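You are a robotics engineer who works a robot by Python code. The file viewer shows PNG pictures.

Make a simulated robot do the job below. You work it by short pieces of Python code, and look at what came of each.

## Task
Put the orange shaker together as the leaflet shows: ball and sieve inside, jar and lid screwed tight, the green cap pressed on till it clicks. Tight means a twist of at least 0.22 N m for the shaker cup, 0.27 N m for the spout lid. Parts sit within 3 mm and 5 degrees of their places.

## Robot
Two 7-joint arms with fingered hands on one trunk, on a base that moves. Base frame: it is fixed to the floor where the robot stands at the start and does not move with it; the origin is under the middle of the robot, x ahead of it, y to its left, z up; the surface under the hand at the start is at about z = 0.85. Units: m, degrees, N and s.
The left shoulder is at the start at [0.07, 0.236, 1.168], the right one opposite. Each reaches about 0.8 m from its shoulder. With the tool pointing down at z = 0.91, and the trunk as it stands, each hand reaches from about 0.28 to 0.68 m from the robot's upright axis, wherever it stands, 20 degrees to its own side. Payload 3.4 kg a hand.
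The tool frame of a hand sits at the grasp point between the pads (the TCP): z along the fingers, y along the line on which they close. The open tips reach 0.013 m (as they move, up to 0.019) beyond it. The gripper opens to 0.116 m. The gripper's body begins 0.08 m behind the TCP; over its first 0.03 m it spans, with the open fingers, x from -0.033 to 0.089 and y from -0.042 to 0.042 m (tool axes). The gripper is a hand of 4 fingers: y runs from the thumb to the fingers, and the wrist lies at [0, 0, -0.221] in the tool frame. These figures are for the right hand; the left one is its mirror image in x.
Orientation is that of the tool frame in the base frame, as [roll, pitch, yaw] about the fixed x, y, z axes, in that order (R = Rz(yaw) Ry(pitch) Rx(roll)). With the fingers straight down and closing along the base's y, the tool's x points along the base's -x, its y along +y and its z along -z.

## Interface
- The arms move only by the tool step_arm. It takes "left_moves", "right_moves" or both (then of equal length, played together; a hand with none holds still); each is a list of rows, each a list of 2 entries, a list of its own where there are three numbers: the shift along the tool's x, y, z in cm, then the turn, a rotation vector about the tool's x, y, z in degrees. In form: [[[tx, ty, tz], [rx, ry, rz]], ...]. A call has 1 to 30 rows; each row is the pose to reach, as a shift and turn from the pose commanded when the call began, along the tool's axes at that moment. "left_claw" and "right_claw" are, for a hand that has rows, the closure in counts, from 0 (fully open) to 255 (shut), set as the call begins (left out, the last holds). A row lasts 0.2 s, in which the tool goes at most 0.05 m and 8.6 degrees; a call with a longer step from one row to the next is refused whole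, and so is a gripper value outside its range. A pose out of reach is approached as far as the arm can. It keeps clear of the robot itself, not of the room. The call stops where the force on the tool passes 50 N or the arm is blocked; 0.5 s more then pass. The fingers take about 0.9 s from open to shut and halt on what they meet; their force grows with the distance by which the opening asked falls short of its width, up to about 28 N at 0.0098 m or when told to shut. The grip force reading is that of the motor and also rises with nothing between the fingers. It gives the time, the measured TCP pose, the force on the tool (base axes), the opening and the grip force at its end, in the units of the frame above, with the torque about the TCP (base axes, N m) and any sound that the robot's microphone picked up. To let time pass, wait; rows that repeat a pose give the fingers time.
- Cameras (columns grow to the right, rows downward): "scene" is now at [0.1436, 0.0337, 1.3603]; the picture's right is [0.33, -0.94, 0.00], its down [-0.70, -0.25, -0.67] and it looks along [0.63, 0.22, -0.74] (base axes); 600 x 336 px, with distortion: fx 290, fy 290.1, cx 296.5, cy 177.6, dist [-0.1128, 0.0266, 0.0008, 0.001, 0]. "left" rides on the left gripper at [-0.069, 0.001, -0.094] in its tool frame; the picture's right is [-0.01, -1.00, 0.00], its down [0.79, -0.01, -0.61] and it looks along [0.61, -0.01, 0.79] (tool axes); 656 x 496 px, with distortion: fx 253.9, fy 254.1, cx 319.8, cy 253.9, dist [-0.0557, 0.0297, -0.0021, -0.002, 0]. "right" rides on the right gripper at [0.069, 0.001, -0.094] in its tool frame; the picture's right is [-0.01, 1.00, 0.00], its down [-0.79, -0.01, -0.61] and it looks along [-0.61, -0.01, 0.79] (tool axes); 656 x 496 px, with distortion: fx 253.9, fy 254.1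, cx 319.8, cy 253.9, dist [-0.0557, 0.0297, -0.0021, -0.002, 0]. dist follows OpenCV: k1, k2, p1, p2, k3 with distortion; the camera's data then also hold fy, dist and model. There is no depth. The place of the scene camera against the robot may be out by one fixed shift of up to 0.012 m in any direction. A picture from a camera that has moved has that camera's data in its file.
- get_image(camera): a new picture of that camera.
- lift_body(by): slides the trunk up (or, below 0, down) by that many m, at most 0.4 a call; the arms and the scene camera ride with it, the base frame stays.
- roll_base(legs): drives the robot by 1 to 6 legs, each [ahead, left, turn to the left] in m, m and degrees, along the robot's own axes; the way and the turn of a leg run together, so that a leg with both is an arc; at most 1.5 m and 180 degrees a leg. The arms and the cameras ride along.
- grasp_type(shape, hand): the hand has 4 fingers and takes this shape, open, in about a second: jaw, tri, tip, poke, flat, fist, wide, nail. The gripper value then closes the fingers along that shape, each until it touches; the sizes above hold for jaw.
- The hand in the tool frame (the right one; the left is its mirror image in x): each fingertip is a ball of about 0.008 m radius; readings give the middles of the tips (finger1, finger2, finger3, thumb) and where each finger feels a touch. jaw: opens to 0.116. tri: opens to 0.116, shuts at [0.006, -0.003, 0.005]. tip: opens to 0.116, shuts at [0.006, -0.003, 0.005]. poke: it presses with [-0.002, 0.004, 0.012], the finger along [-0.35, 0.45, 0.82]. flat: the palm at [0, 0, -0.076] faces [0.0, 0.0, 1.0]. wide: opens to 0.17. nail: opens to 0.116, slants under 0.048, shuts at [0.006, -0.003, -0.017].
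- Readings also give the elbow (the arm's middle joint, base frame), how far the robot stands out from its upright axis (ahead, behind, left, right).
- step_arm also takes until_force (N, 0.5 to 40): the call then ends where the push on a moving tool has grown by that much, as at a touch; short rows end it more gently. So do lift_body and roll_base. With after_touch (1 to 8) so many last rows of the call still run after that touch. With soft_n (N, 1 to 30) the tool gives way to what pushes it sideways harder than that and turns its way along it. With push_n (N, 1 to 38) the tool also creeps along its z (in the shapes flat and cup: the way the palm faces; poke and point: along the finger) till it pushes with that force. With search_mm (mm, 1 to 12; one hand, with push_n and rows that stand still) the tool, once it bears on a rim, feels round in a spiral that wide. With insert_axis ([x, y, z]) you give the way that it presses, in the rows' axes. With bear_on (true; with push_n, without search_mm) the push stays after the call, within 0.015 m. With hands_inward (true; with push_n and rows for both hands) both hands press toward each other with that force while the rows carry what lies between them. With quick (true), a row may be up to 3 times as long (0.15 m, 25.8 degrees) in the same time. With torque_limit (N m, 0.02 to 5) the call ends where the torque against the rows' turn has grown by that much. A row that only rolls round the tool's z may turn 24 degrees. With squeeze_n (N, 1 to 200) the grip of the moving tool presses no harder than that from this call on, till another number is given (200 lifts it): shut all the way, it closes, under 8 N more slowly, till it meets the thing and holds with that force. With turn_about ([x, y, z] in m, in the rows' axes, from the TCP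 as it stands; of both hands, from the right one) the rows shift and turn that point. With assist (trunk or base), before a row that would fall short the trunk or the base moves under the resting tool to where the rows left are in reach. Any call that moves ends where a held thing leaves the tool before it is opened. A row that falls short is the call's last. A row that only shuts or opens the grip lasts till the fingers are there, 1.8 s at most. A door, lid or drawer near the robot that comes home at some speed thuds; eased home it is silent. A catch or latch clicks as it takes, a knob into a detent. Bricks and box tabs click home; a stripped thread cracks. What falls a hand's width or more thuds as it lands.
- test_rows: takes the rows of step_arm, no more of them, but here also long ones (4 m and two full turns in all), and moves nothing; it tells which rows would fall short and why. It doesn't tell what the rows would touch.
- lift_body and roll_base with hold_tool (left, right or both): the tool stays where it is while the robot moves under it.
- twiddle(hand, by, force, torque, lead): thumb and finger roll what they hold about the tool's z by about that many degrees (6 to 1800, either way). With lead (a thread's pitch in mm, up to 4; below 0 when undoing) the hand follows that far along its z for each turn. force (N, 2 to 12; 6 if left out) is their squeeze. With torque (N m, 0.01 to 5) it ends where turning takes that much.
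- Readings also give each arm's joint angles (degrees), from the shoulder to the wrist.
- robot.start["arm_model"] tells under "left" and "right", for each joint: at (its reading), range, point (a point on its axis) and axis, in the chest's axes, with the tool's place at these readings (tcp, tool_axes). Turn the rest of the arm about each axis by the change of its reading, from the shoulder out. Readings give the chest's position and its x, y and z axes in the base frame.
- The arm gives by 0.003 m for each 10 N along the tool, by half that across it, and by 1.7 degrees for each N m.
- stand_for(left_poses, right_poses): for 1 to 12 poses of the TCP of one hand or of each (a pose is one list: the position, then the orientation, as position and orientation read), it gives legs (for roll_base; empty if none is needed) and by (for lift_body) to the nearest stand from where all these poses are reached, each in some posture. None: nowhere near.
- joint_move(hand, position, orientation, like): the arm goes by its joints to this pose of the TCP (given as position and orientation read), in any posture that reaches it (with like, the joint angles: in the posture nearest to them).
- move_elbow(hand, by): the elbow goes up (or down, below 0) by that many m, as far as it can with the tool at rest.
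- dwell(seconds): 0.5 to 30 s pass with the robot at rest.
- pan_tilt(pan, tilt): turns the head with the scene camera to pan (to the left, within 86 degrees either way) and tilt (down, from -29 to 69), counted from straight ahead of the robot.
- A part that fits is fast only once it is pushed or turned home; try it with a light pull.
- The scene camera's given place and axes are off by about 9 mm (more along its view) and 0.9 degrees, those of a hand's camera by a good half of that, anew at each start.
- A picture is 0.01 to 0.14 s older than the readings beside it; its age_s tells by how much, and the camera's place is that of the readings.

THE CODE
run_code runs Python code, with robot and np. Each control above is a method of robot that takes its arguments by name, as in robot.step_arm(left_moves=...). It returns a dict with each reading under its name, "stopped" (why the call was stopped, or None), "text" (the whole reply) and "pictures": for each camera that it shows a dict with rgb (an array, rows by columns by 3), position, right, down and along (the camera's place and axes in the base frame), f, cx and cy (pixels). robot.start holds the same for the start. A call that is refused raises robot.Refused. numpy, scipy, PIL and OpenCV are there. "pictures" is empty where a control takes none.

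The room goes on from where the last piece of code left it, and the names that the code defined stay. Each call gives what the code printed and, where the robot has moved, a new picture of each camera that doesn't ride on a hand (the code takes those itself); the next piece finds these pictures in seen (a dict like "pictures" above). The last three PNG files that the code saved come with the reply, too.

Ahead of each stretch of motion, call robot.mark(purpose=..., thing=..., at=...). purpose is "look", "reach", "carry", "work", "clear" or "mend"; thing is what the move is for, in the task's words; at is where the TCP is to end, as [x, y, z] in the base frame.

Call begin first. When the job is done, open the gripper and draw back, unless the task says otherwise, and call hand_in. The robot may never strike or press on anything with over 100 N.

Request:
begin()

```text
The code runs in /workdir/runs/start0.
time_s: 0.0
left_position: [0.3557, 0.3671, 1.0921]
left_orientation: [-179.9, 0.1, 179.9]
left_contact_force: [0.0, -0.7, 0.1]
left_moment: [-0.02, 0.0, -0.01]
left_grip_width: 0.1159
left_finger_force: 0.1
left_shape: jaw
left_fingertips: [[-0.0187, 0.0662, 0.0051], [0.0187, 0.0658, 0.005], [0.0193, -0.0658, 0.0055], [-0.0185, -0.066, 0.0046]]
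left_joint angles: [1.8, 100.4, 21.3, 119.0, 110.8, -104.5, 123.4]
left_elbow: [0.0965, 0.5034, 1.2289]
right_position: [0.5514, -0.052, 1.1953]
right_orientation: [-179.9, -0.2, -179.9]
right_contact_force: [-0.1, -0.4, 0.7]
right_moment: [-0.02, -0.02, -0.01]
right_grip_width: 0.1158
right_finger_force: 0.2
right_shape: jaw
right_fingertips: [[0.019, 0.066, 0.0046], [-0.0186, 0.0659, 0.0045], [-0.0189, -0.0666, 0.0051], [0.0189, -0.0657, 0.0056]]
right_joint angles: [121.7, -1.8, -102.8, 33.0, -61.0, 109.1, 126.2]
right_elbow: [0.3054, -0.2021, 1.307]
trunk travel left (down, up): [-0.675, 0.265]
robot x, y, heading: [0.0016, 0.0041, -0.1]
stands out: [0.6, 0.263, 0.575, 0.29]
chest position: [0.0033, 0.002, 1.1691]
chest axes: [[1.0, 0.0, -0.0025], [0.0, 1.0, -0.0015], [0.0025, 0.0015, 1.0]]
head pan, tilt: [19.4, 47.7]
at 0 s; pictures: scene
```

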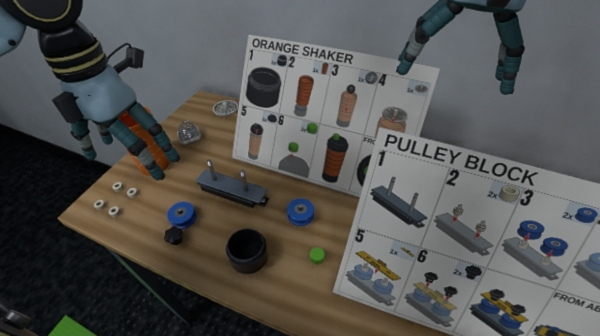

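```python
from PIL import Image
import cv2, json
print(robot.start.keys())
print({k:v for k,v in robot.start.items() if k not in('pictures','text')})
pics={}
for c in ['scene','left','right']:
    r=robot.get_image(camera=c)
    p=r['pictures'][c]
    pics[c]=p
    print(c,{k:v for k,v in p.items() if k!='rgb'})
    im=Image.fromarray(p['rgb']); im=im.resize((im.width*2,im.height*2),Image.LANCZOS); im.save(f'{c}0.png')
```

```text
dict_keys(['stopped', 'text', 'time_s', 'left_position', 'left_orientation', 'left_contact_force', 'left_moment', 'left_grip_width', 'left_finger_force', 'left_shape', 'left_fingertips', 'left_joint angles', 'left_elbow', 'right_position', 'right_orientation', 'right_contact_force', 'right_moment', 'right_grip_width', 'right_finger_force', 'right_shape', 'right_fingertips', 'right_joint angles', 'right_elbow', 'trunk travel left (down, up)', 'robot x, y, heading', 'stands out', 'chest position', 'chest axes', 'head pan, tilt', 'pictures', 'arm_model'])
{'stopped': None, 'time_s': 0.0, 'left_position': [0.3557, 0.3671, 1.0921], 'left_orientation': [-179.9, 0.1, 179.9], 'left_contact_force': [0.0, -0.7, 0.1], 'left_moment': [-0.02, 0.0, -0.01], 'left_grip_width': 0.1159, 'left_finger_force': 0.1, 'left_shape': 'jaw', 'left_fingertips': [[-0.0187, 0.0662, 0.0051], [0.0187, 0.0658, 0.005], [0.0193, -0.0658, 0.0055], [-0.0185, -0.066, 0.0046]], 'left_joint angles': [1.8, 100.4, 21.3, 119.0, 110.8, -104.5, 123.4], 'left_elbow': [0.0965, 0.5034, 1.2289], 'right_position': [0.5514, -0.052, 1.1953], 'right_orientation': [-179.9, -0.2, -179.9], 'right_contact_force': [-0.1, -0.4, 0.7], 'right_moment': [-0.02, -0.02, -0.01], 'right_grip_width': 0.1158, 'right_finger_force': 0.2, 'right_shape': 'jaw', 'right_fingertips': [[0.019, 0.066, 0.0046], [-0.0186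, 0.0659, 0.0045], [-0.0189, -0.0666, 0.0051], [0.0189, -0.0657, 0.0056]], 'right_joint angles': [121.7, -1.8, -102.8, 33.0, -61.0, 109.1, 126.2], 'right_elbow': [0.3054, -0.2021, 1.307], 'trunk travel left (down, up)': [-0.675, 0.265], 'robot x, y, heading': [0.0016, 0.0041, -0.1], 'stands out': [0.6, 0.263, 0.575, 0.29], 'chest position': [0.0033, 0.002, 1.1691], 'chest axes': [[1.0, 0.0, -0.0025], [0.0, 1.0, -0.0015], [0.0025, 0.0015, 1.0]], 'head pan, tilt': [19.4, 47.7], 'arm_model': {'left': {'at': [1.77, 100.37, 21.35, 118.95, 110.77, -104.5, 123.43], 'range': [[-66.0, 170.0], [-23.0, 147.0], [-147.0, 147.0], [2.0, 144.0], [-164.0, 164.0], [-115.0, 115.0], [-172.0, 172.0]], 'point': [[0.0671, 0.1675, 0.0005], [0.0671, 0.2344, 0.0006], [0.0666, 0.3151, 0.0155], [0.0918, 0.5015, 0.0613], [0.1828, 0.4734, 0.0958], [0.3493, 0.3632, 0.1479], [0.3495, 0.3633, 0.0929]], 'axis': [[0.0, -1.0, -0.0015], [0.9994, 0.0, 0.0334], [0.006, -0.9834, -0.1813], [0.3945, 0.1689, -0.9032], [-0.807, 0.5339, -0.2526], [-0.5509, -0.8346, -0.0041], [-0.0042, -0.0021, 1.0]], 'slides': [False, False, False, False, False, False, False], 'tcp': [0.3502, 0.3636, -0.0735], 'tool_axes': [[-1.0, -0.0001, -0.0042], [-0.0001, 1.0, 0.0021], [0.0042, 0.0021, -1.0]]}, 'right': {'at': [121.71, -1.81, -102.77, 33.04, -61.04, 109.14, 126.22], 'range': [[-66.0, 170.0], [-23.0, 147.0], [-147.0, 147.0], [2.0, 144.0], [-164.0, 164.0], [-115.0, 115.0], [-172.0, 172.0]], 'point': [[0.0671, -0.1709, 0.0], [0.0671, -0.2378, -0.0001], [0.1367, -0.2353, 0.0432], [0.3019, -0.2014, 0.1384], [0.3869, -0.1702, 0.1837], [0.5439, -0.0552, 0.2522], [0.5441, -0.0551, 0.1972]], 'axis': [[0.0, -1.0, -0.0015], [0.5278, 0.0012, -0.8494], [0.849, 0.0308, 0.5276], [-0.5207, 0.2197, 0.825], [0.761, 0.5575, 0.3318], [-0.5907, 0.8069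, -0.0008], [0.0038, 0.0019, -1.0]], 'slides': [False, False, False, False, False, False, False], 'tcp': [0.5448, -0.0548, 0.0308], 'tool_axes': [[-1.0, 0.0002, -0.0038], [0.0001, 1.0, 0.0019], [0.0038, 0.0019, -1.0]]}}}
scene {'position': array([0.1436, 0.0337, 1.3603]), 'right': array([ 3.322e-01, -9.432e-01,  5.000e-04]), 'down': array([-0.6998, -0.2469, -0.6703]), 'along': array([ 0.6324,  0.2223, -0.7421]), 'f': 290.0, 'cx': 296.5, 'cy': 177.6, 'fy': 290.1, 'dist': array([-0.1128,  0.0266,  0.0008,  0.001 ,  0.    ]), 'model': 'radial', 'age_s': 0.134}
left {'position': array([0.4247, 0.3685, 1.186 ]), 'right': array([ 7.3e-03, -1.0e+00,  6.0e-04]), 'down': array([-0.7939, -0.0055,  0.6081]), 'along': array([-0.6081, -0.005 , -0.7939]), 'f': 253.9, 'cx': 319.8, 'cy': 253.9, 'fy': 254.1, 'dist': array([-0.0557,  0.0297, -0.0021, -0.002 ,  0.    ]), 'model': 'radial', 'age_s': 0.128}
right {'position': array([ 0.4824, -0.0496,  1.2923]), 'right': array([ 8.1e-03,  1.0e+00, -2.0e-04]), 'down': array([ 0.7965, -0.0064,  0.6046]), 'along': array([ 0.6045, -0.005 , -0.7966]), 'f': 253.9, 'cx': 319.8, 'cy': 253.9, 'fy': 254.1, 'dist': array([-0.0557,  0.0297, -0.0021, -0.002 ,  0.    ]), 'model': 'radial', 'age_s': 0.121}
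at 0 s; pictures: scene0.png, left0.png, right0.png
```

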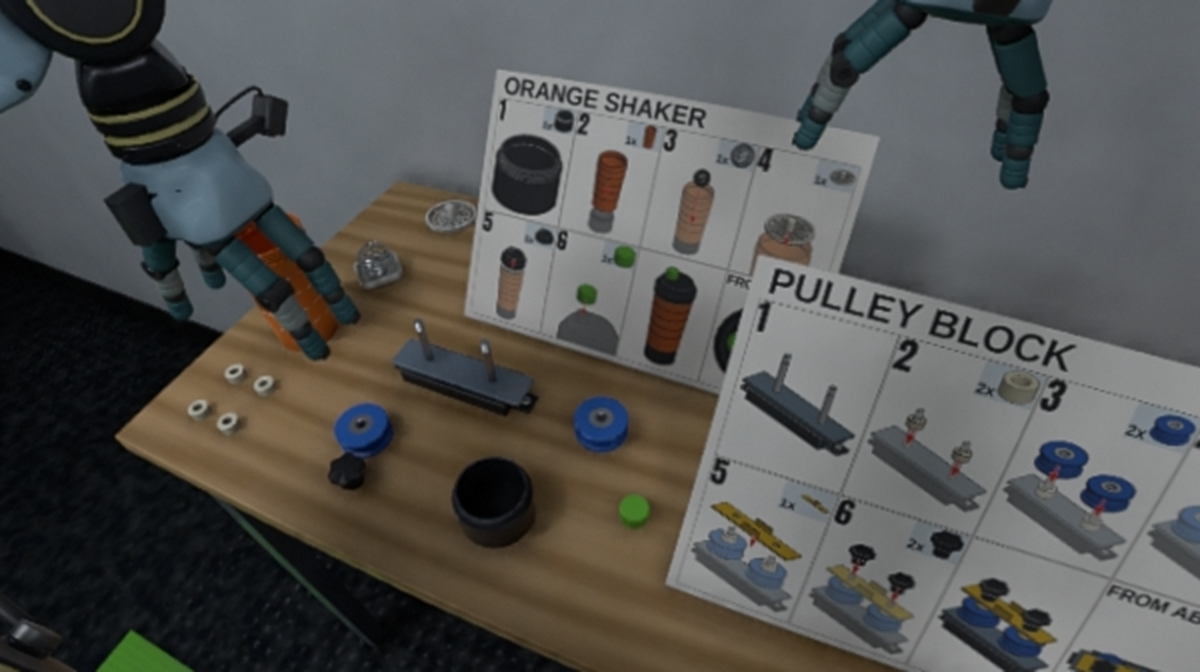

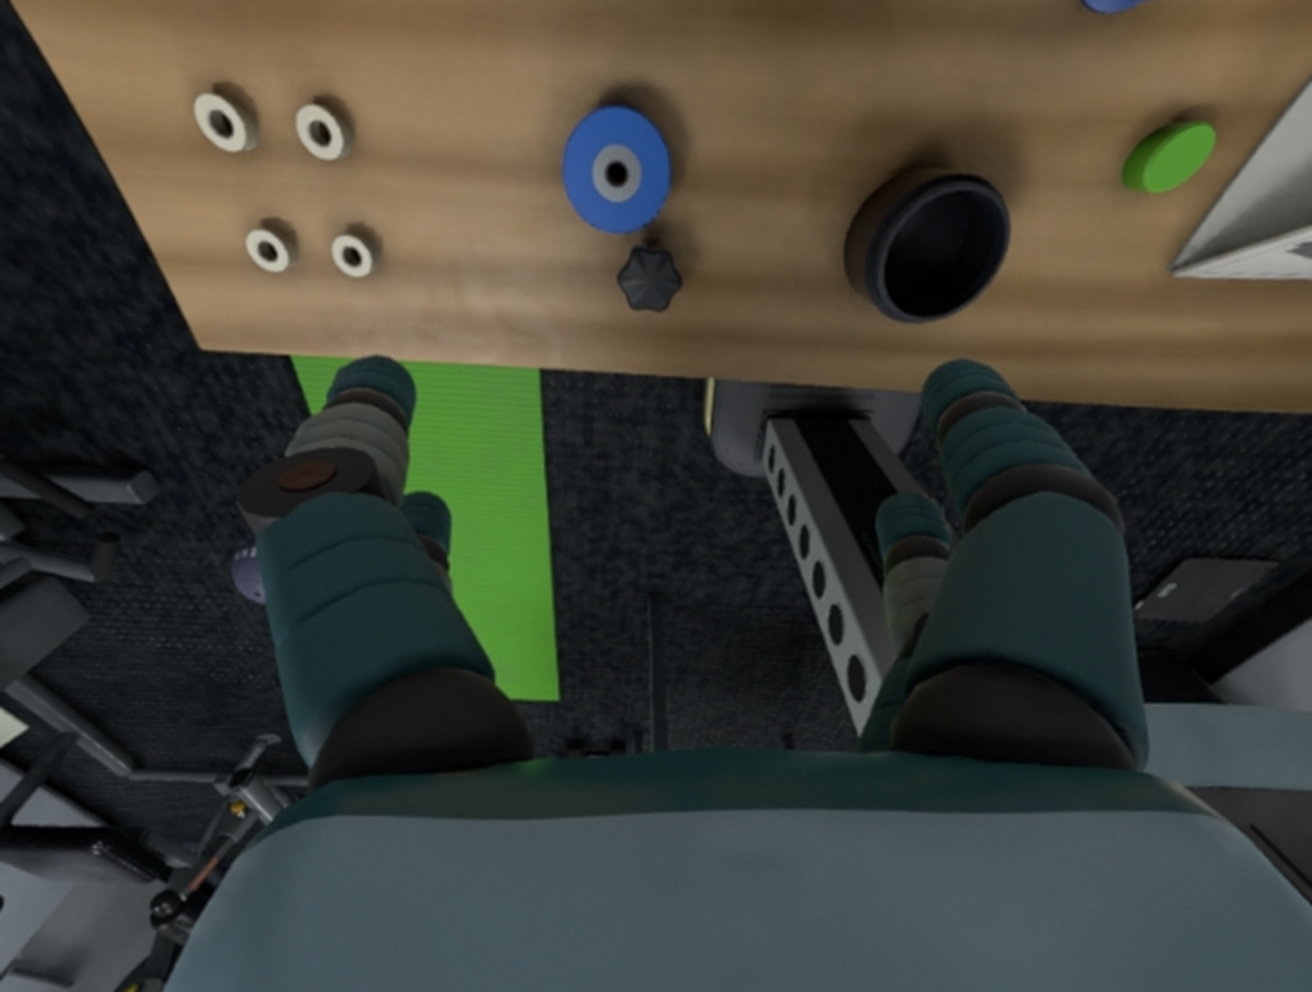

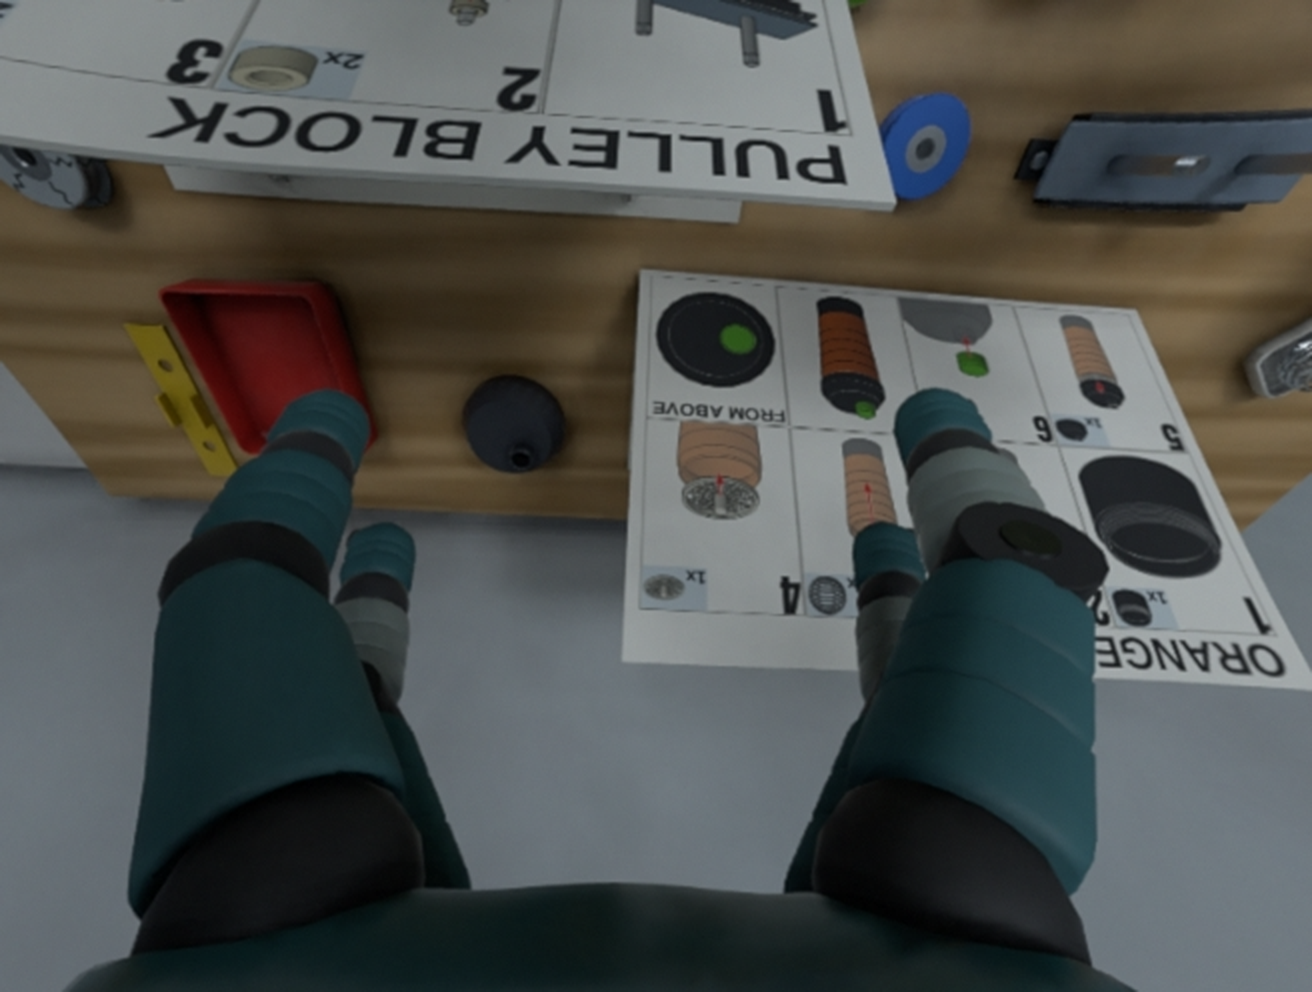

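```python
def crop(p,box,s,name,rot=0):
    rgb=p['rgb'] if isinstance(p,dict) else p
    im=Image.fromarray(rgb).crop(box); im=im.resize((int(im.width*s),int(im.height*s)),Image.BICUBIC)
    if rot: im=im.rotate(rot,expand=True)
    im.save(name)
def avg(cam,n=8):
    ps=[robot.get_image(camera=cam)['pictures'][cam] for i in range(n)]
    p=dict(ps[-1]); p['rgb']=np.clip(np.mean([q['rgb'].astype(float) for q in ps],0)+0.5,0,255).astype(np.uint8); return p
S0=avg('scene');L0=avg('left');R0=avg('right')
crop(S0,(225,25,445,205),6,'a.png')
crop(R0,(300,120,656,350),4,'b.png',180)
crop(S0,(50,80,260,240),6,'c.png')
```

```text
at 0 s; pictures: a.png, b.png, c.png
```

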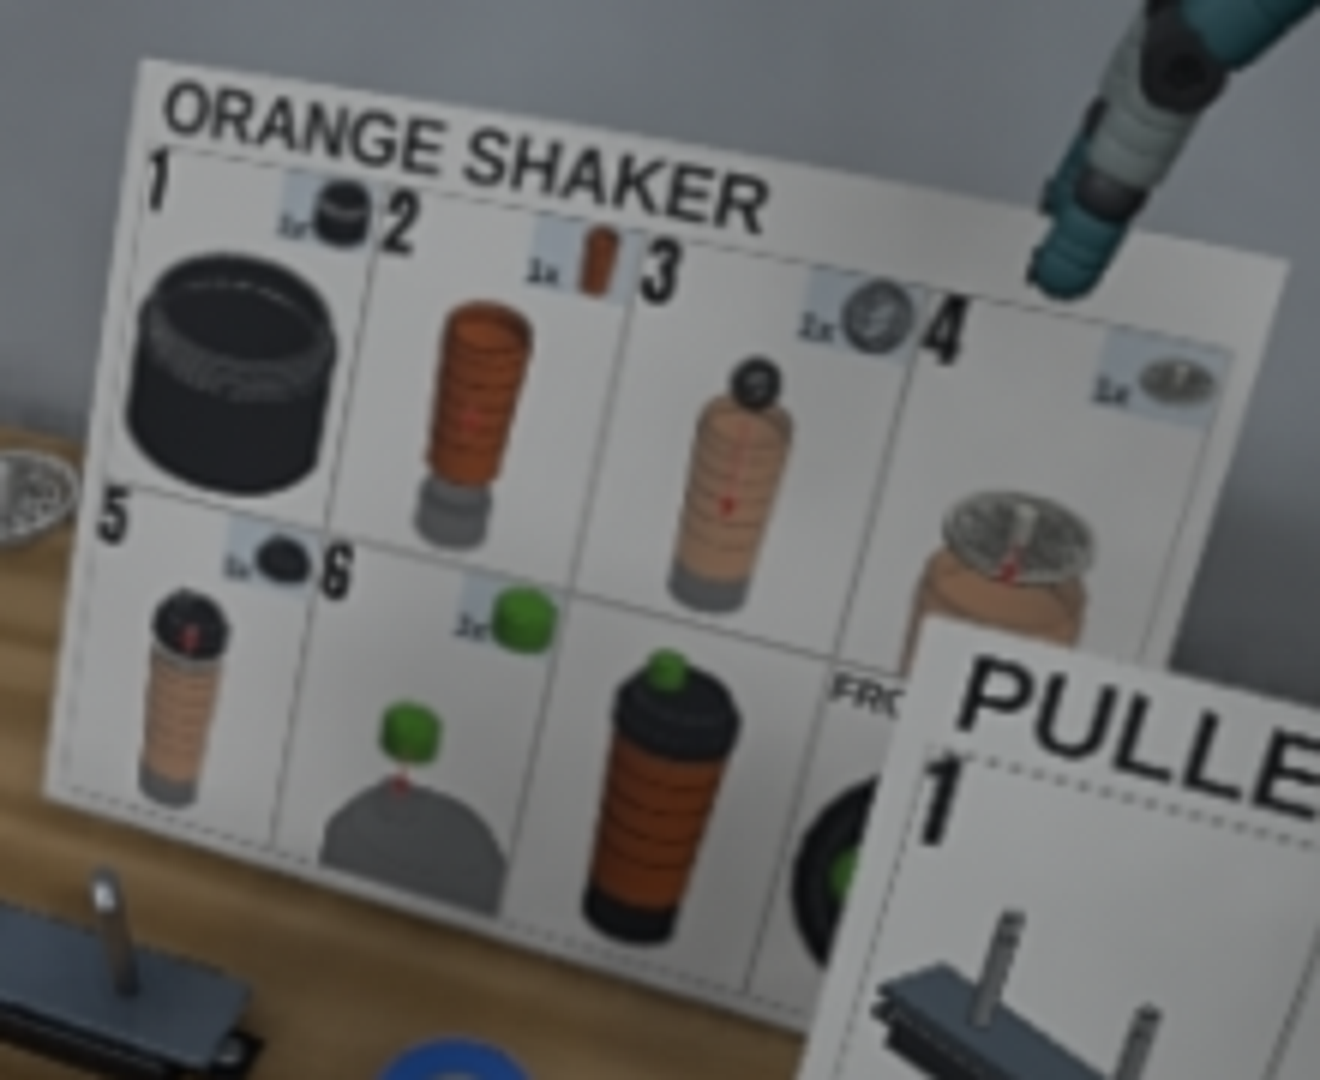

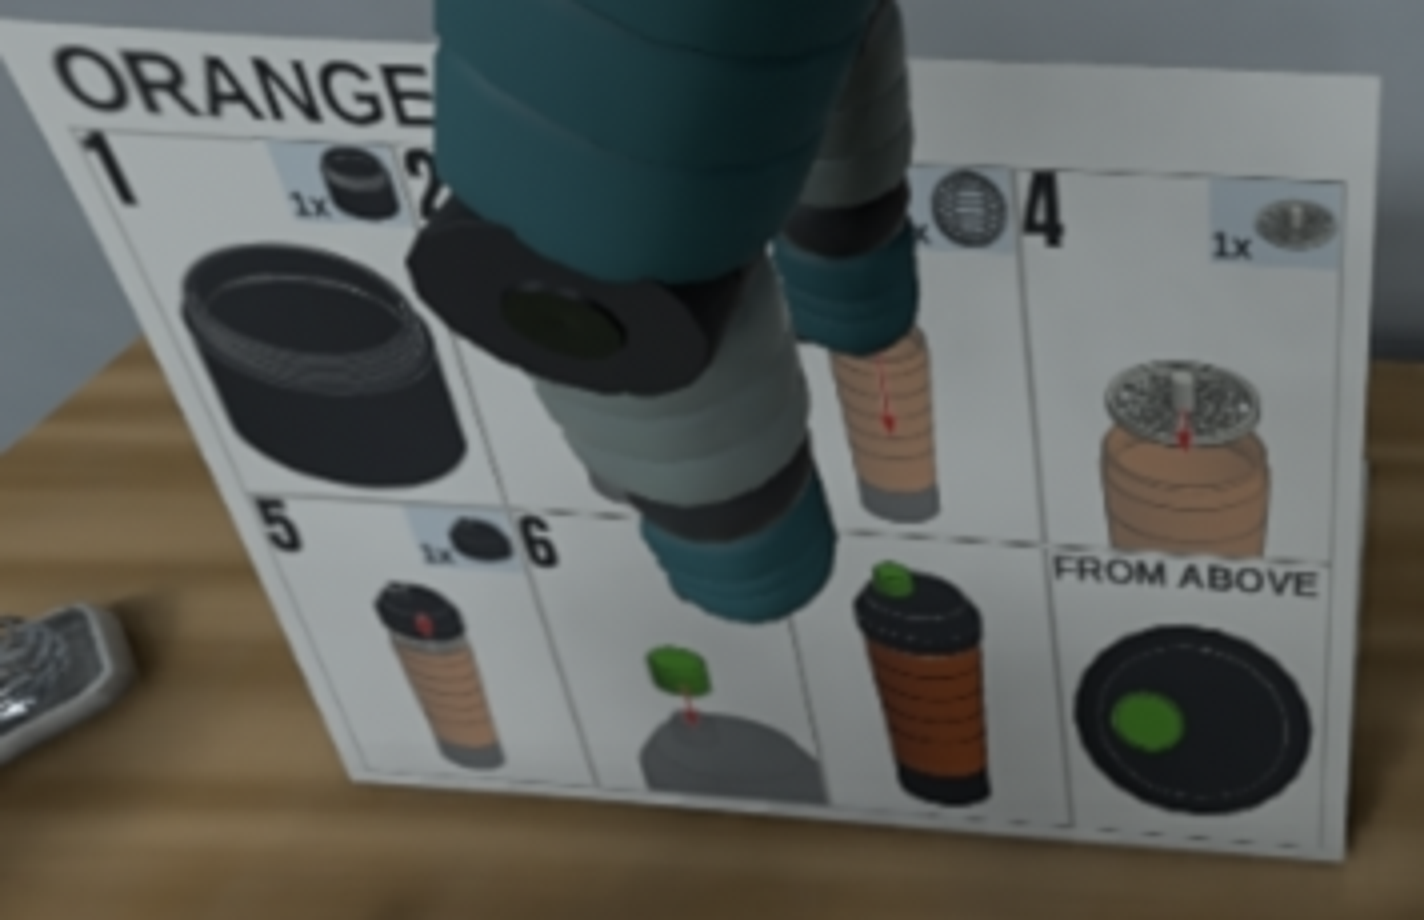

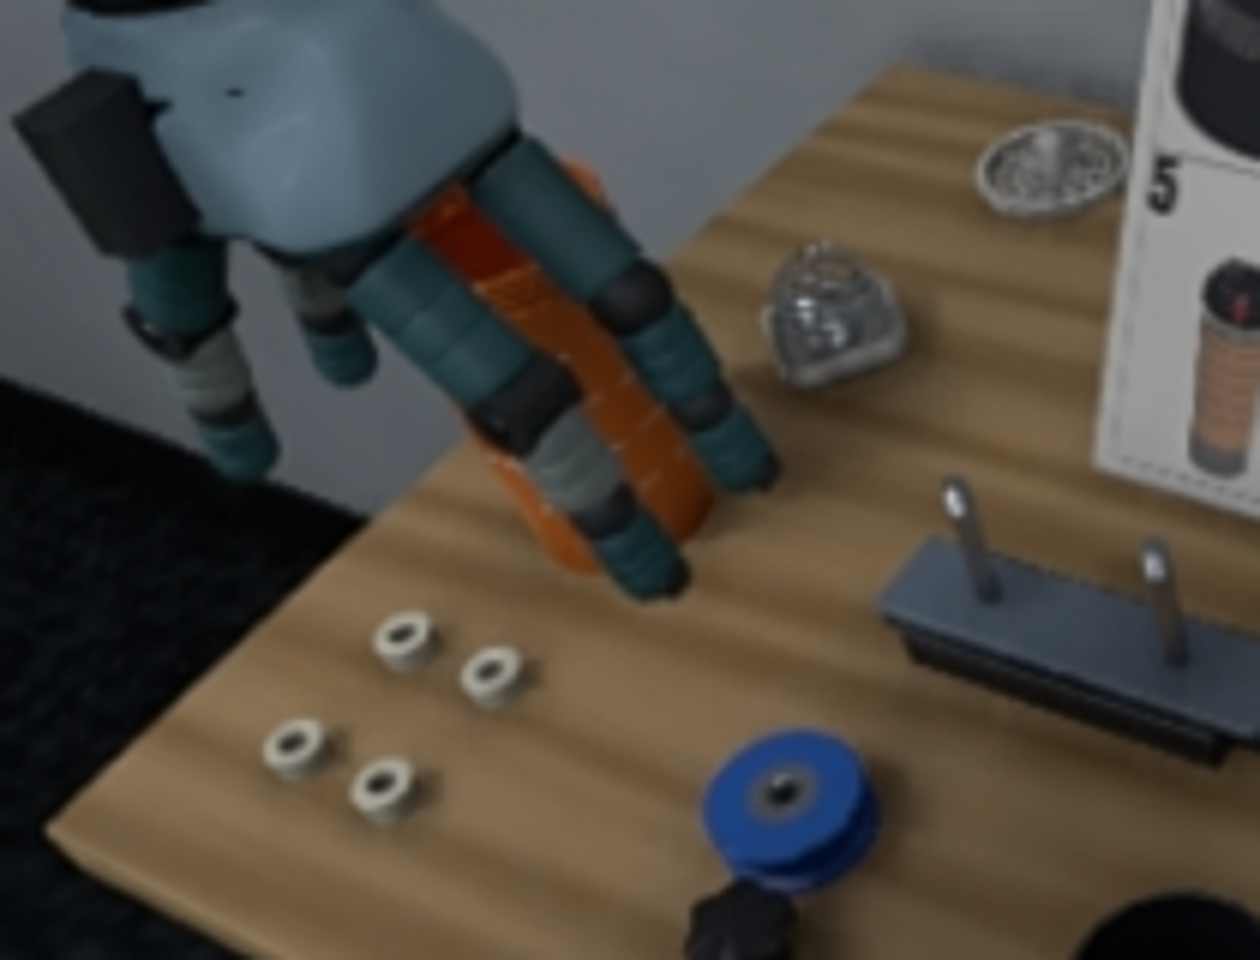

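```python
from scipy.spatial.transform import Rotation as Rot
np.set_printoptions(precision=4,suppress=True,linewidth=160)
def Kof(p): return np.array([[p['f'],0,p['cx']],[0,p['fy'],p['cy']],[0,0,1.]])
def Rof(p): 
    R=np.array([p['right'],p['down'],p['along']]).T
    u,s,vt=np.linalg.svd(R); return u@vt
def ray(p,u,v):
    n=cv2.undistortPointsIter(np.array([[[u,v]]],float),Kof(p),np.array(p['dist']),None,None,(cv2.TERM_CRITERIA_COUNT|cv2.TERM_CRITERIA_EPS,50,1e-9))[0,0]
    d=Rof(p)@np.array([n[0],n[1],1]); return d/np.linalg.norm(d)
def onz(p,u,v,z=0.85):
    d=ray(p,u,v); o=np.array(p['position']); return o+d*(z-o[2])/d[2]
def proj(p,X):
    X=np.atleast_2d(np.array(X,float)); c=(X-np.array(p['position']))@Rof(p)
    uv,_=cv2.projectPoints(c,np.zeros(3),np.zeros(3),Kof(p),np.array(p['dist'])); return uv[:,0,:]
def tri(obs):
    A=np.zeros((3,3));b=np.zeros(3)
    for p,u,v in obs:
        d=ray(p,u,v);M=np.eye(3)-np.outer(d,d);A+=M;b+=M@np.array(p['position'])
    X=np.linalg.solve(A,b)
    res=[np.linalg.norm(np.cross(ray(p,u,v),X-np.array(p['position']))) for p,u,v in obs]
    return X,np.array(res)
for n,(u,v) in dict(corner=(59,219),backcorner=(199,91),jarbase=(248,257),cap=(317,257),cupbase=(155,164),ball=(189,135),sieve=(225,108),pulley1=(182,218),pulley2=(301,215),knob=(174,237),leafL=(233,158),pleafL=(333,292),baseL=(197,182),baseR=(268,203),spacer=(132,194)).items():
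    print(n,onz(S0,u,v))
print('L corner',onz(L0,100,174), 'edge',onz(L0,650,206), 'pleaf',onz(L0,586,137))
print('R lid',onz(R0,257,210),'leaf bottom',onz(R0,320,135),onz(R0,568,155),'back edge',onz(R0,60,249),onz(R0,310,260),'tray',onz(R0,165,143),onz(R0,187,220),'pleaf foot',onz(R0,370,111),onz(R0,88,95))
print('corner',tri([(S0,59,219),(L0,100,174)]))
print('pulley1 top',tri([(S0,181,212),(L0,308,87)]))
print('pulley2 top',tri([(S0,300.5,208.5),(R0,463,74)]))
print('pleaf top corner',tri([(S0,379.5,127.5),(R0,447,103)]))
print('leaf top corner R',tri([(S0,439.5,68),(R0,311,331)]))
print('pleaf bottom',tri([(S0,333,292),(L0,586,137)]))
print('cap top',tri([(S0,317,254),(L0,588,78)]))
print('jar top',tri([(S0,246.5,246.5),(L0,468,123)]))
crop(L0,(400,30,656,200),5,'a.png')
crop(R0,(200,160,330,270),9,'b.png')
crop(S0,(200,190,350,300),8,'c.png')
```

```text
corner [0.2826 0.6497 0.85  ]
backcorner [0.839  0.6255 0.85  ]
jarbase [0.354  0.2062 0.85  ]
cap [0.3984 0.0816 0.85  ]
cupbase [0.5026 0.5427 0.85  ]
ball [0.6299 0.5233 0.85  ]
sieve [0.7778 0.4906 0.85  ]
pulley1 [0.3868 0.3795 0.85  ]
pulley2 [0.4806 0.142  0.85  ]
knob [0.3409 0.3686 0.85  ]
leafL [0.5881 0.3612 0.85  ]
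pleafL [0.3424 0.0349 0.85  ]
baseL [0.4868 0.4045 0.85  ]
baseR [0.4865 0.2207 0.85  ]
spacer [0.4019 0.5326 0.85  ]
L corner [0.302  0.6674 0.85  ] edge [ 0.2578 -0.1212  0.85  ] pleaf [0.3534 0.0324 0.85  ]
R lid [ 0.7104 -0.1732  0.85  ] leaf bottom [ 0.576  -0.0499  0.85  ] [0.6087 0.3788 0.85  ] back edge [ 0.8016 -0.6241  0.85  ] [ 0.835  -0.0744  0.85  ] tray [ 0.5848 -0.308   0.85  ] [ 0.731 -0.318  0.85 ] pleaf foot [0.5414 0.0279 0.85  ] [ 0.5171 -0.3972  0.85  ]
corner (array([0.2913, 0.6937, 0.8167]), array([0.0026, 0.0026]))
pulley1 top (array([0.3996, 0.3837, 0.8557]), array([0.0043, 0.0043]))
pulley2 top (array([0.4925, 0.1501, 0.8588]), array([0.0038, 0.0038]))
pleaf top corner (array([0.5023, 0.0328, 1.0988]), array([0.0028, 0.0028]))
leaf top corner R (array([ 0.7759, -0.0636,  1.0806]), array([0.0004, 0.0004]))
pleaf bottom (array([0.3487, 0.0325, 0.846 ]), array([0.0051, 0.0051]))
cap top (array([0.4076, 0.0806, 0.8548]), array([0.0056, 0.0056]))
jar top (array([0.3676, 0.2058, 0.8764]), array([0.0068, 0.0068]))
at 0 s; pictures: a.png, b.png, c.png
```

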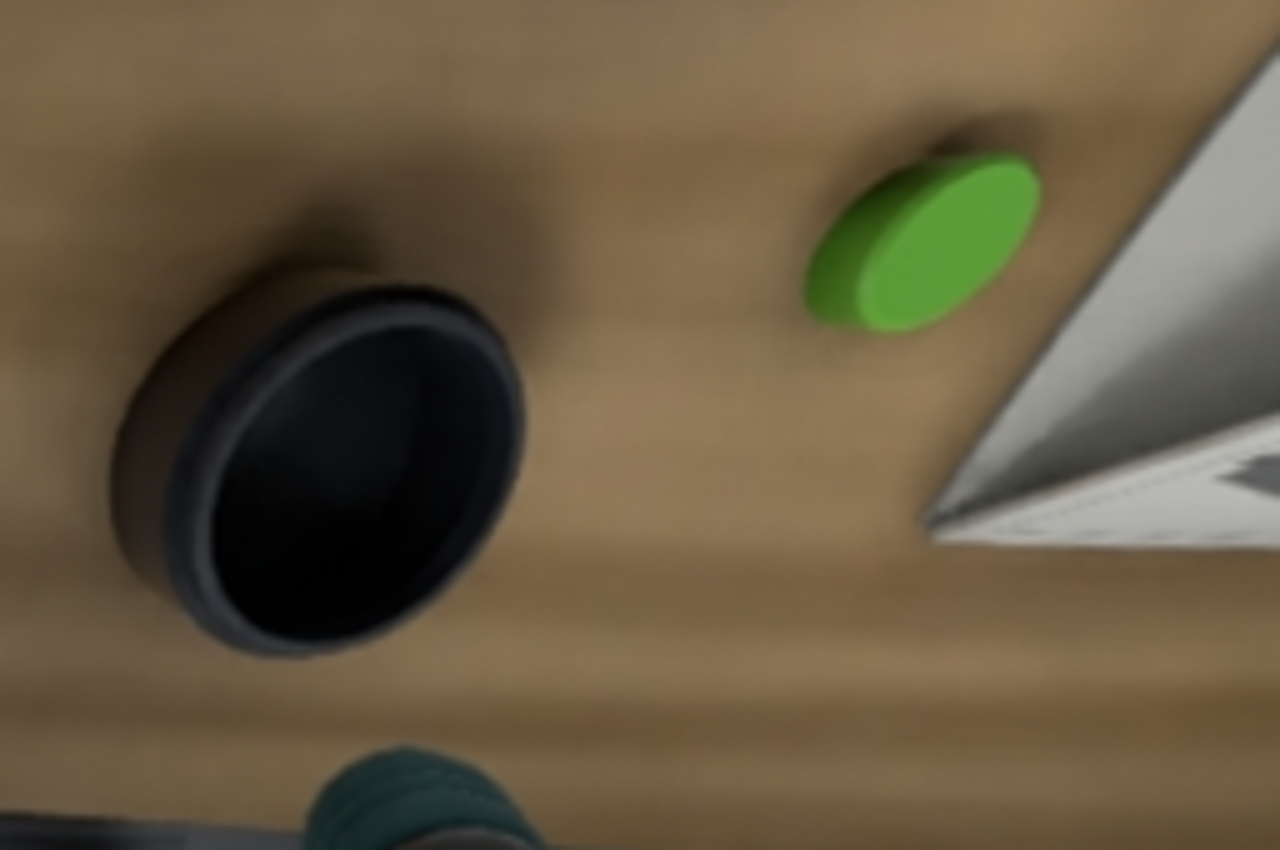

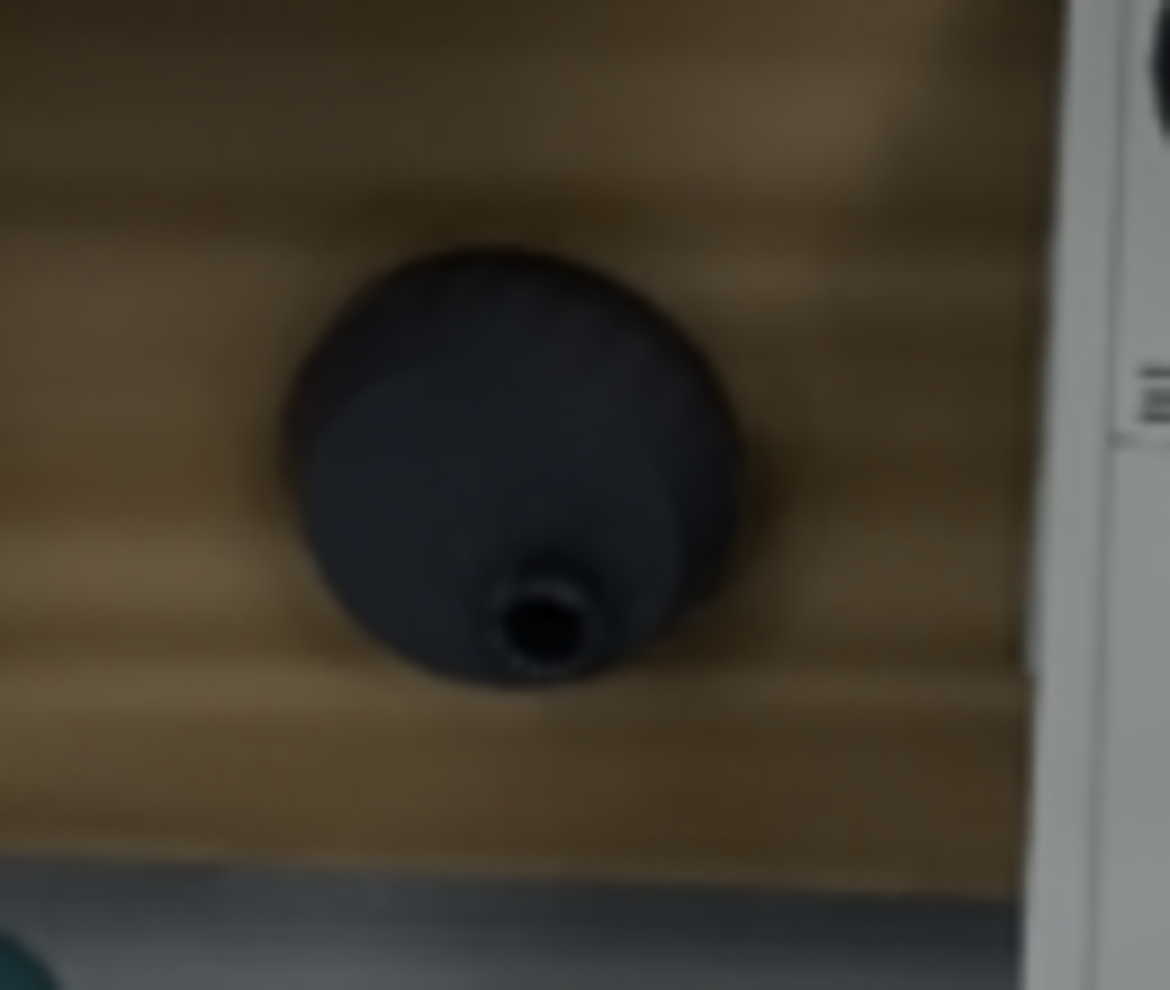

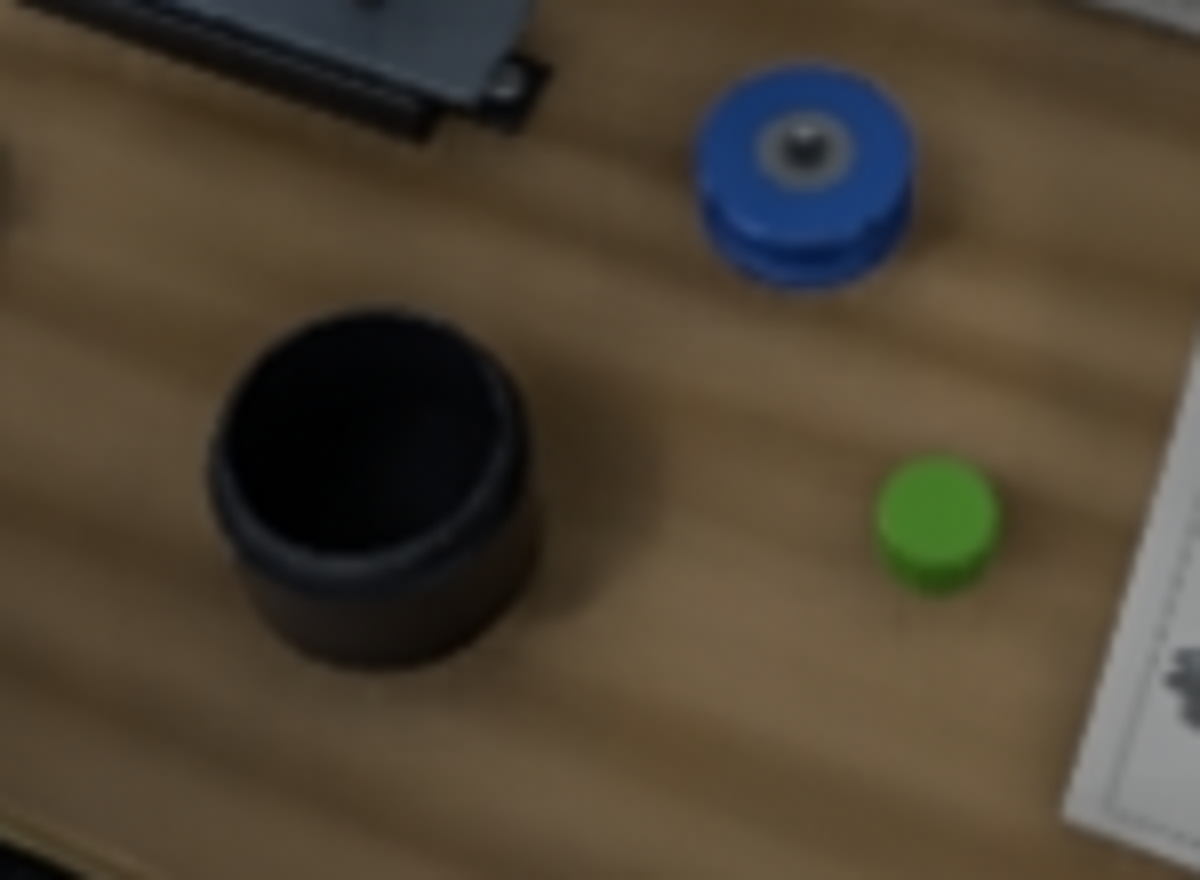

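```python
def Rm(o): return Rot.from_euler('xyz',o,degrees=True).as_matrix()
def pose(r,h): return np.array(r[h+'_position']),Rm(r[h+'_orientation'])
def tipsw(r,h):
    p,R=pose(r,h); return p+np.array(r[h+'_fingertips'])@R.T
st=robot.get_image(camera='scene'); print(st['text']); print(st.keys())
def overlay(p,box,s,name,pts=None,circles=None,lines=None,gain=1.0):
    rgb=np.clip(255*(p['rgb']/255.)**(1/gain),0,255).astype(np.uint8)
    im=np.array(Image.fromarray(rgb).crop(box).resize((int((box[2]-box[0])*s),int((box[3]-box[1])*s)),Image.BICUBIC))
    f=lambda uv:((np.array(uv)+0.5-np.array(box[:2]))*s-0.5)
    if pts is not None:
        for uv in pts:
            cv2.drawMarker(im,tuple(int(round(a)) for a in f(uv)),(255,0,0),cv2.MARKER_CROSS,10,1)
    if circles is not None:
        for uv,r in circles:
            cv2.circle(im,tuple(int(round(a)) for a in f(uv)),int(round(r*s)),(255,255,0),1)
    if lines is not None:
        for l in lines:
            for q in f(l):
                if abs(q).max()<1e4: cv2.circle(im,tuple(int(round(a)) for a in q),1,(255,0,255),-1)
    Image.fromarray(im).save(name)
def sph(p,X,r,n=40):
    d=np.array(X)-p['position'];L=np.linalg.norm(d);d/=L
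    a=np.cross(d,[0.3,0.5,0.8]);a/=np.linalg.norm(a);b=np.cross(d,a)
    t=np.linspace(0,2*np.pi,n,endpoint=False)
    rr=r*np.sqrt(1-(r/L)**2)
    return proj(p,X-d*r*r/L+rr*(np.outer(np.cos(t),a)+np.outer(np.sin(t),b)))
s0=robot.start
overlay(L0,(100,150,560,330),3,'a.png',lines=[sph(L0,X,0.008) for X in tipsw(s0,'left')],gain=1.5)
overlay(R0,(100,150,560,330),3,'b.png',lines=[sph(R0,X,0.008) for X in tipsw(s0,'right')],gain=1.5)
overlay(S0,(40,0,560,200),3,'c.png',lines=[sph(S0,X,0.008,20) for X in np.r_[tipsw(s0,'right'),tipsw(s0,'left')]],gain=1.5)
```

```text
taken
dict_keys(['stopped', 'text', 'taken', 'pictures'])
at 0 s; pictures: a.png, b.png, c.png
```

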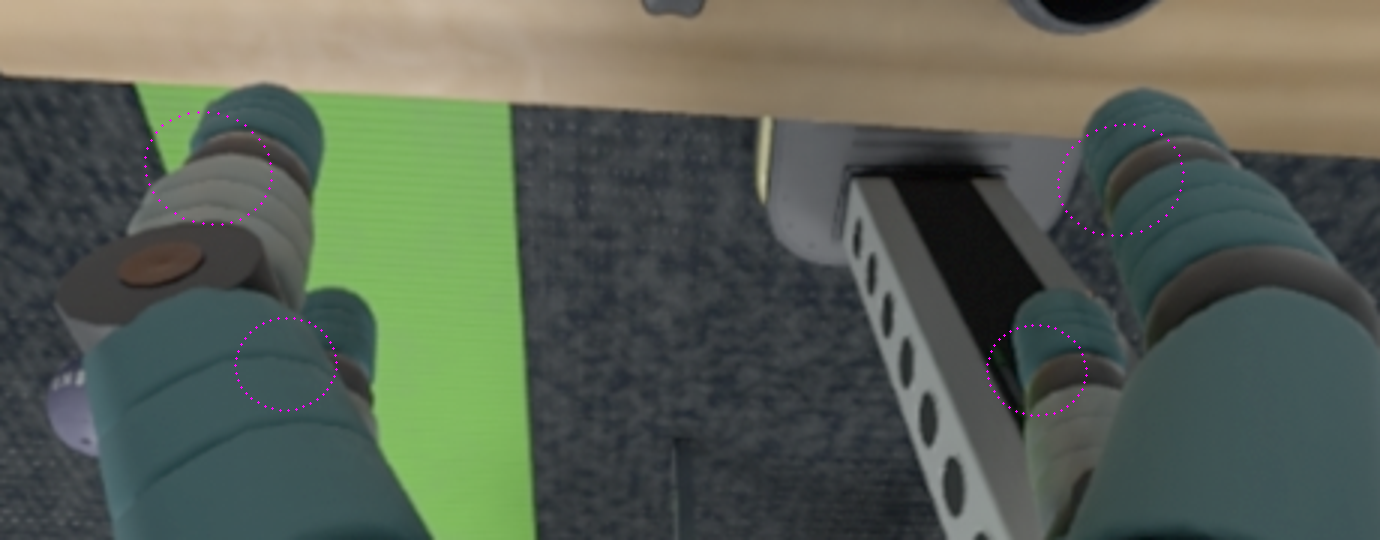

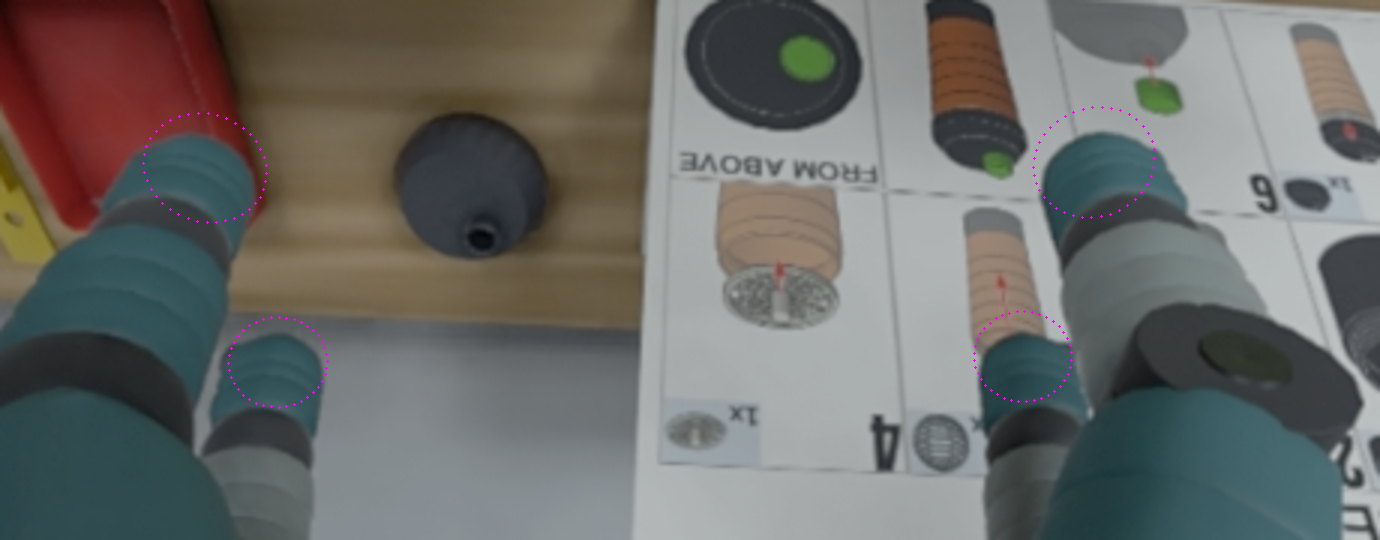

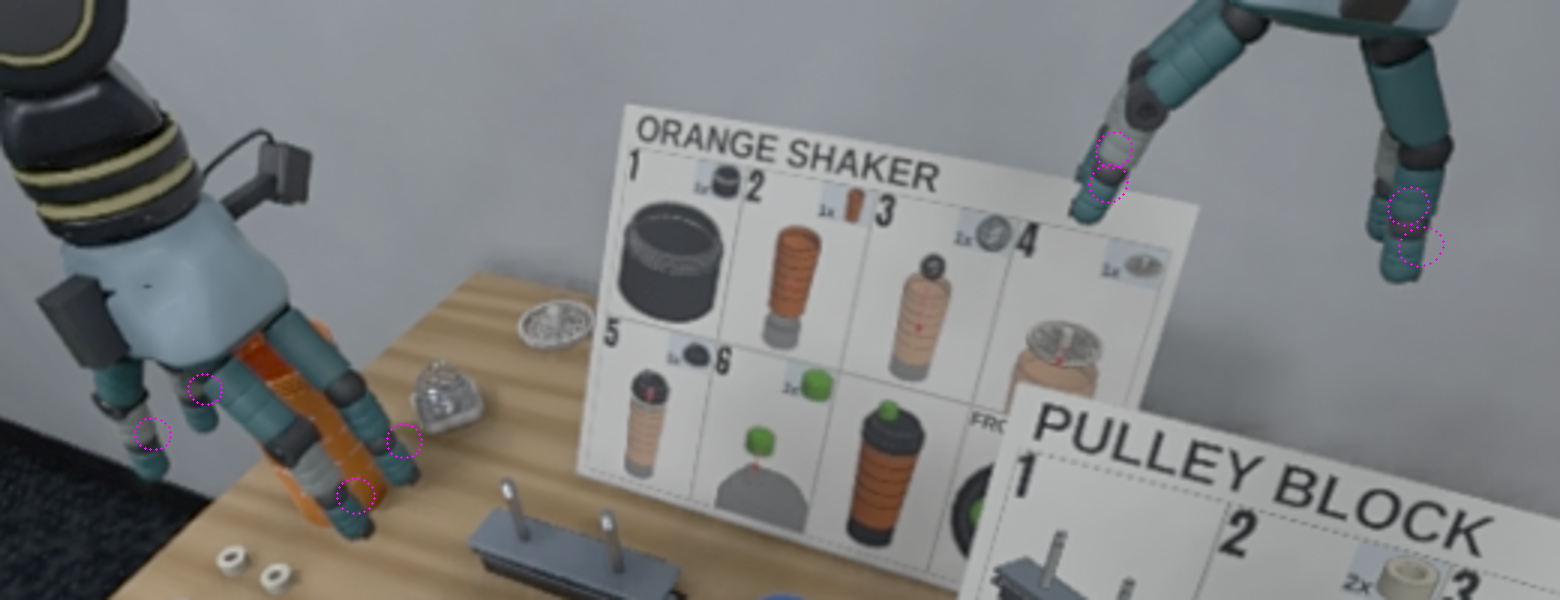

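```python
def grid(p,box,s,name,step=10,gain=1.3):
    rgb=np.clip(255*(p['rgb']/255.)**(1/gain),0,255).astype(np.uint8)
    im=np.array(Image.fromarray(rgb).crop(box).resize((int((box[2]-box[0])*s),int((box[3]-box[1])*s)),Image.BICUBIC))
    for u in range((box[0]//step+1)*step,box[2],step):
        x=int(round((u+0.5-box[0])*s-0.5))
        cv2.line(im,(x,0),(x,8),(255,255,0),1); cv2.putText(im,str(u),(x-12,20),cv2.FONT_HERSHEY_SIMPLEX,0.35,(255,255,0),1)
        for v in range((box[1]//step+1)*step,box[3],step):
            y=int(round((v+0.5-box[1])*s-0.5)); cv2.circle(im,(x,y),1,(255,255,0),-1)
    for v in range((box[1]//step+1)*step,box[3],step):
        y=int(round((v+0.5-box[1])*s-0.5)); cv2.putText(im,str(v),(0,y+4),cv2.FONT_HERSHEY_SIMPLEX,0.35,(255,255,0),1)
    Image.fromarray(im).save(name)
def big(p,box,s,name,gain=1.3): overlay(p,box,s,name,gain=gain)
big(S0,(50,120,350,310),5,'a.png')
big(L0,(80,30,380,190),5,'b.png')
big(R0,(356,0,656,200),5,'c.png')
```

```text
at 0 s; pictures: a.png, b.png, c.png
```

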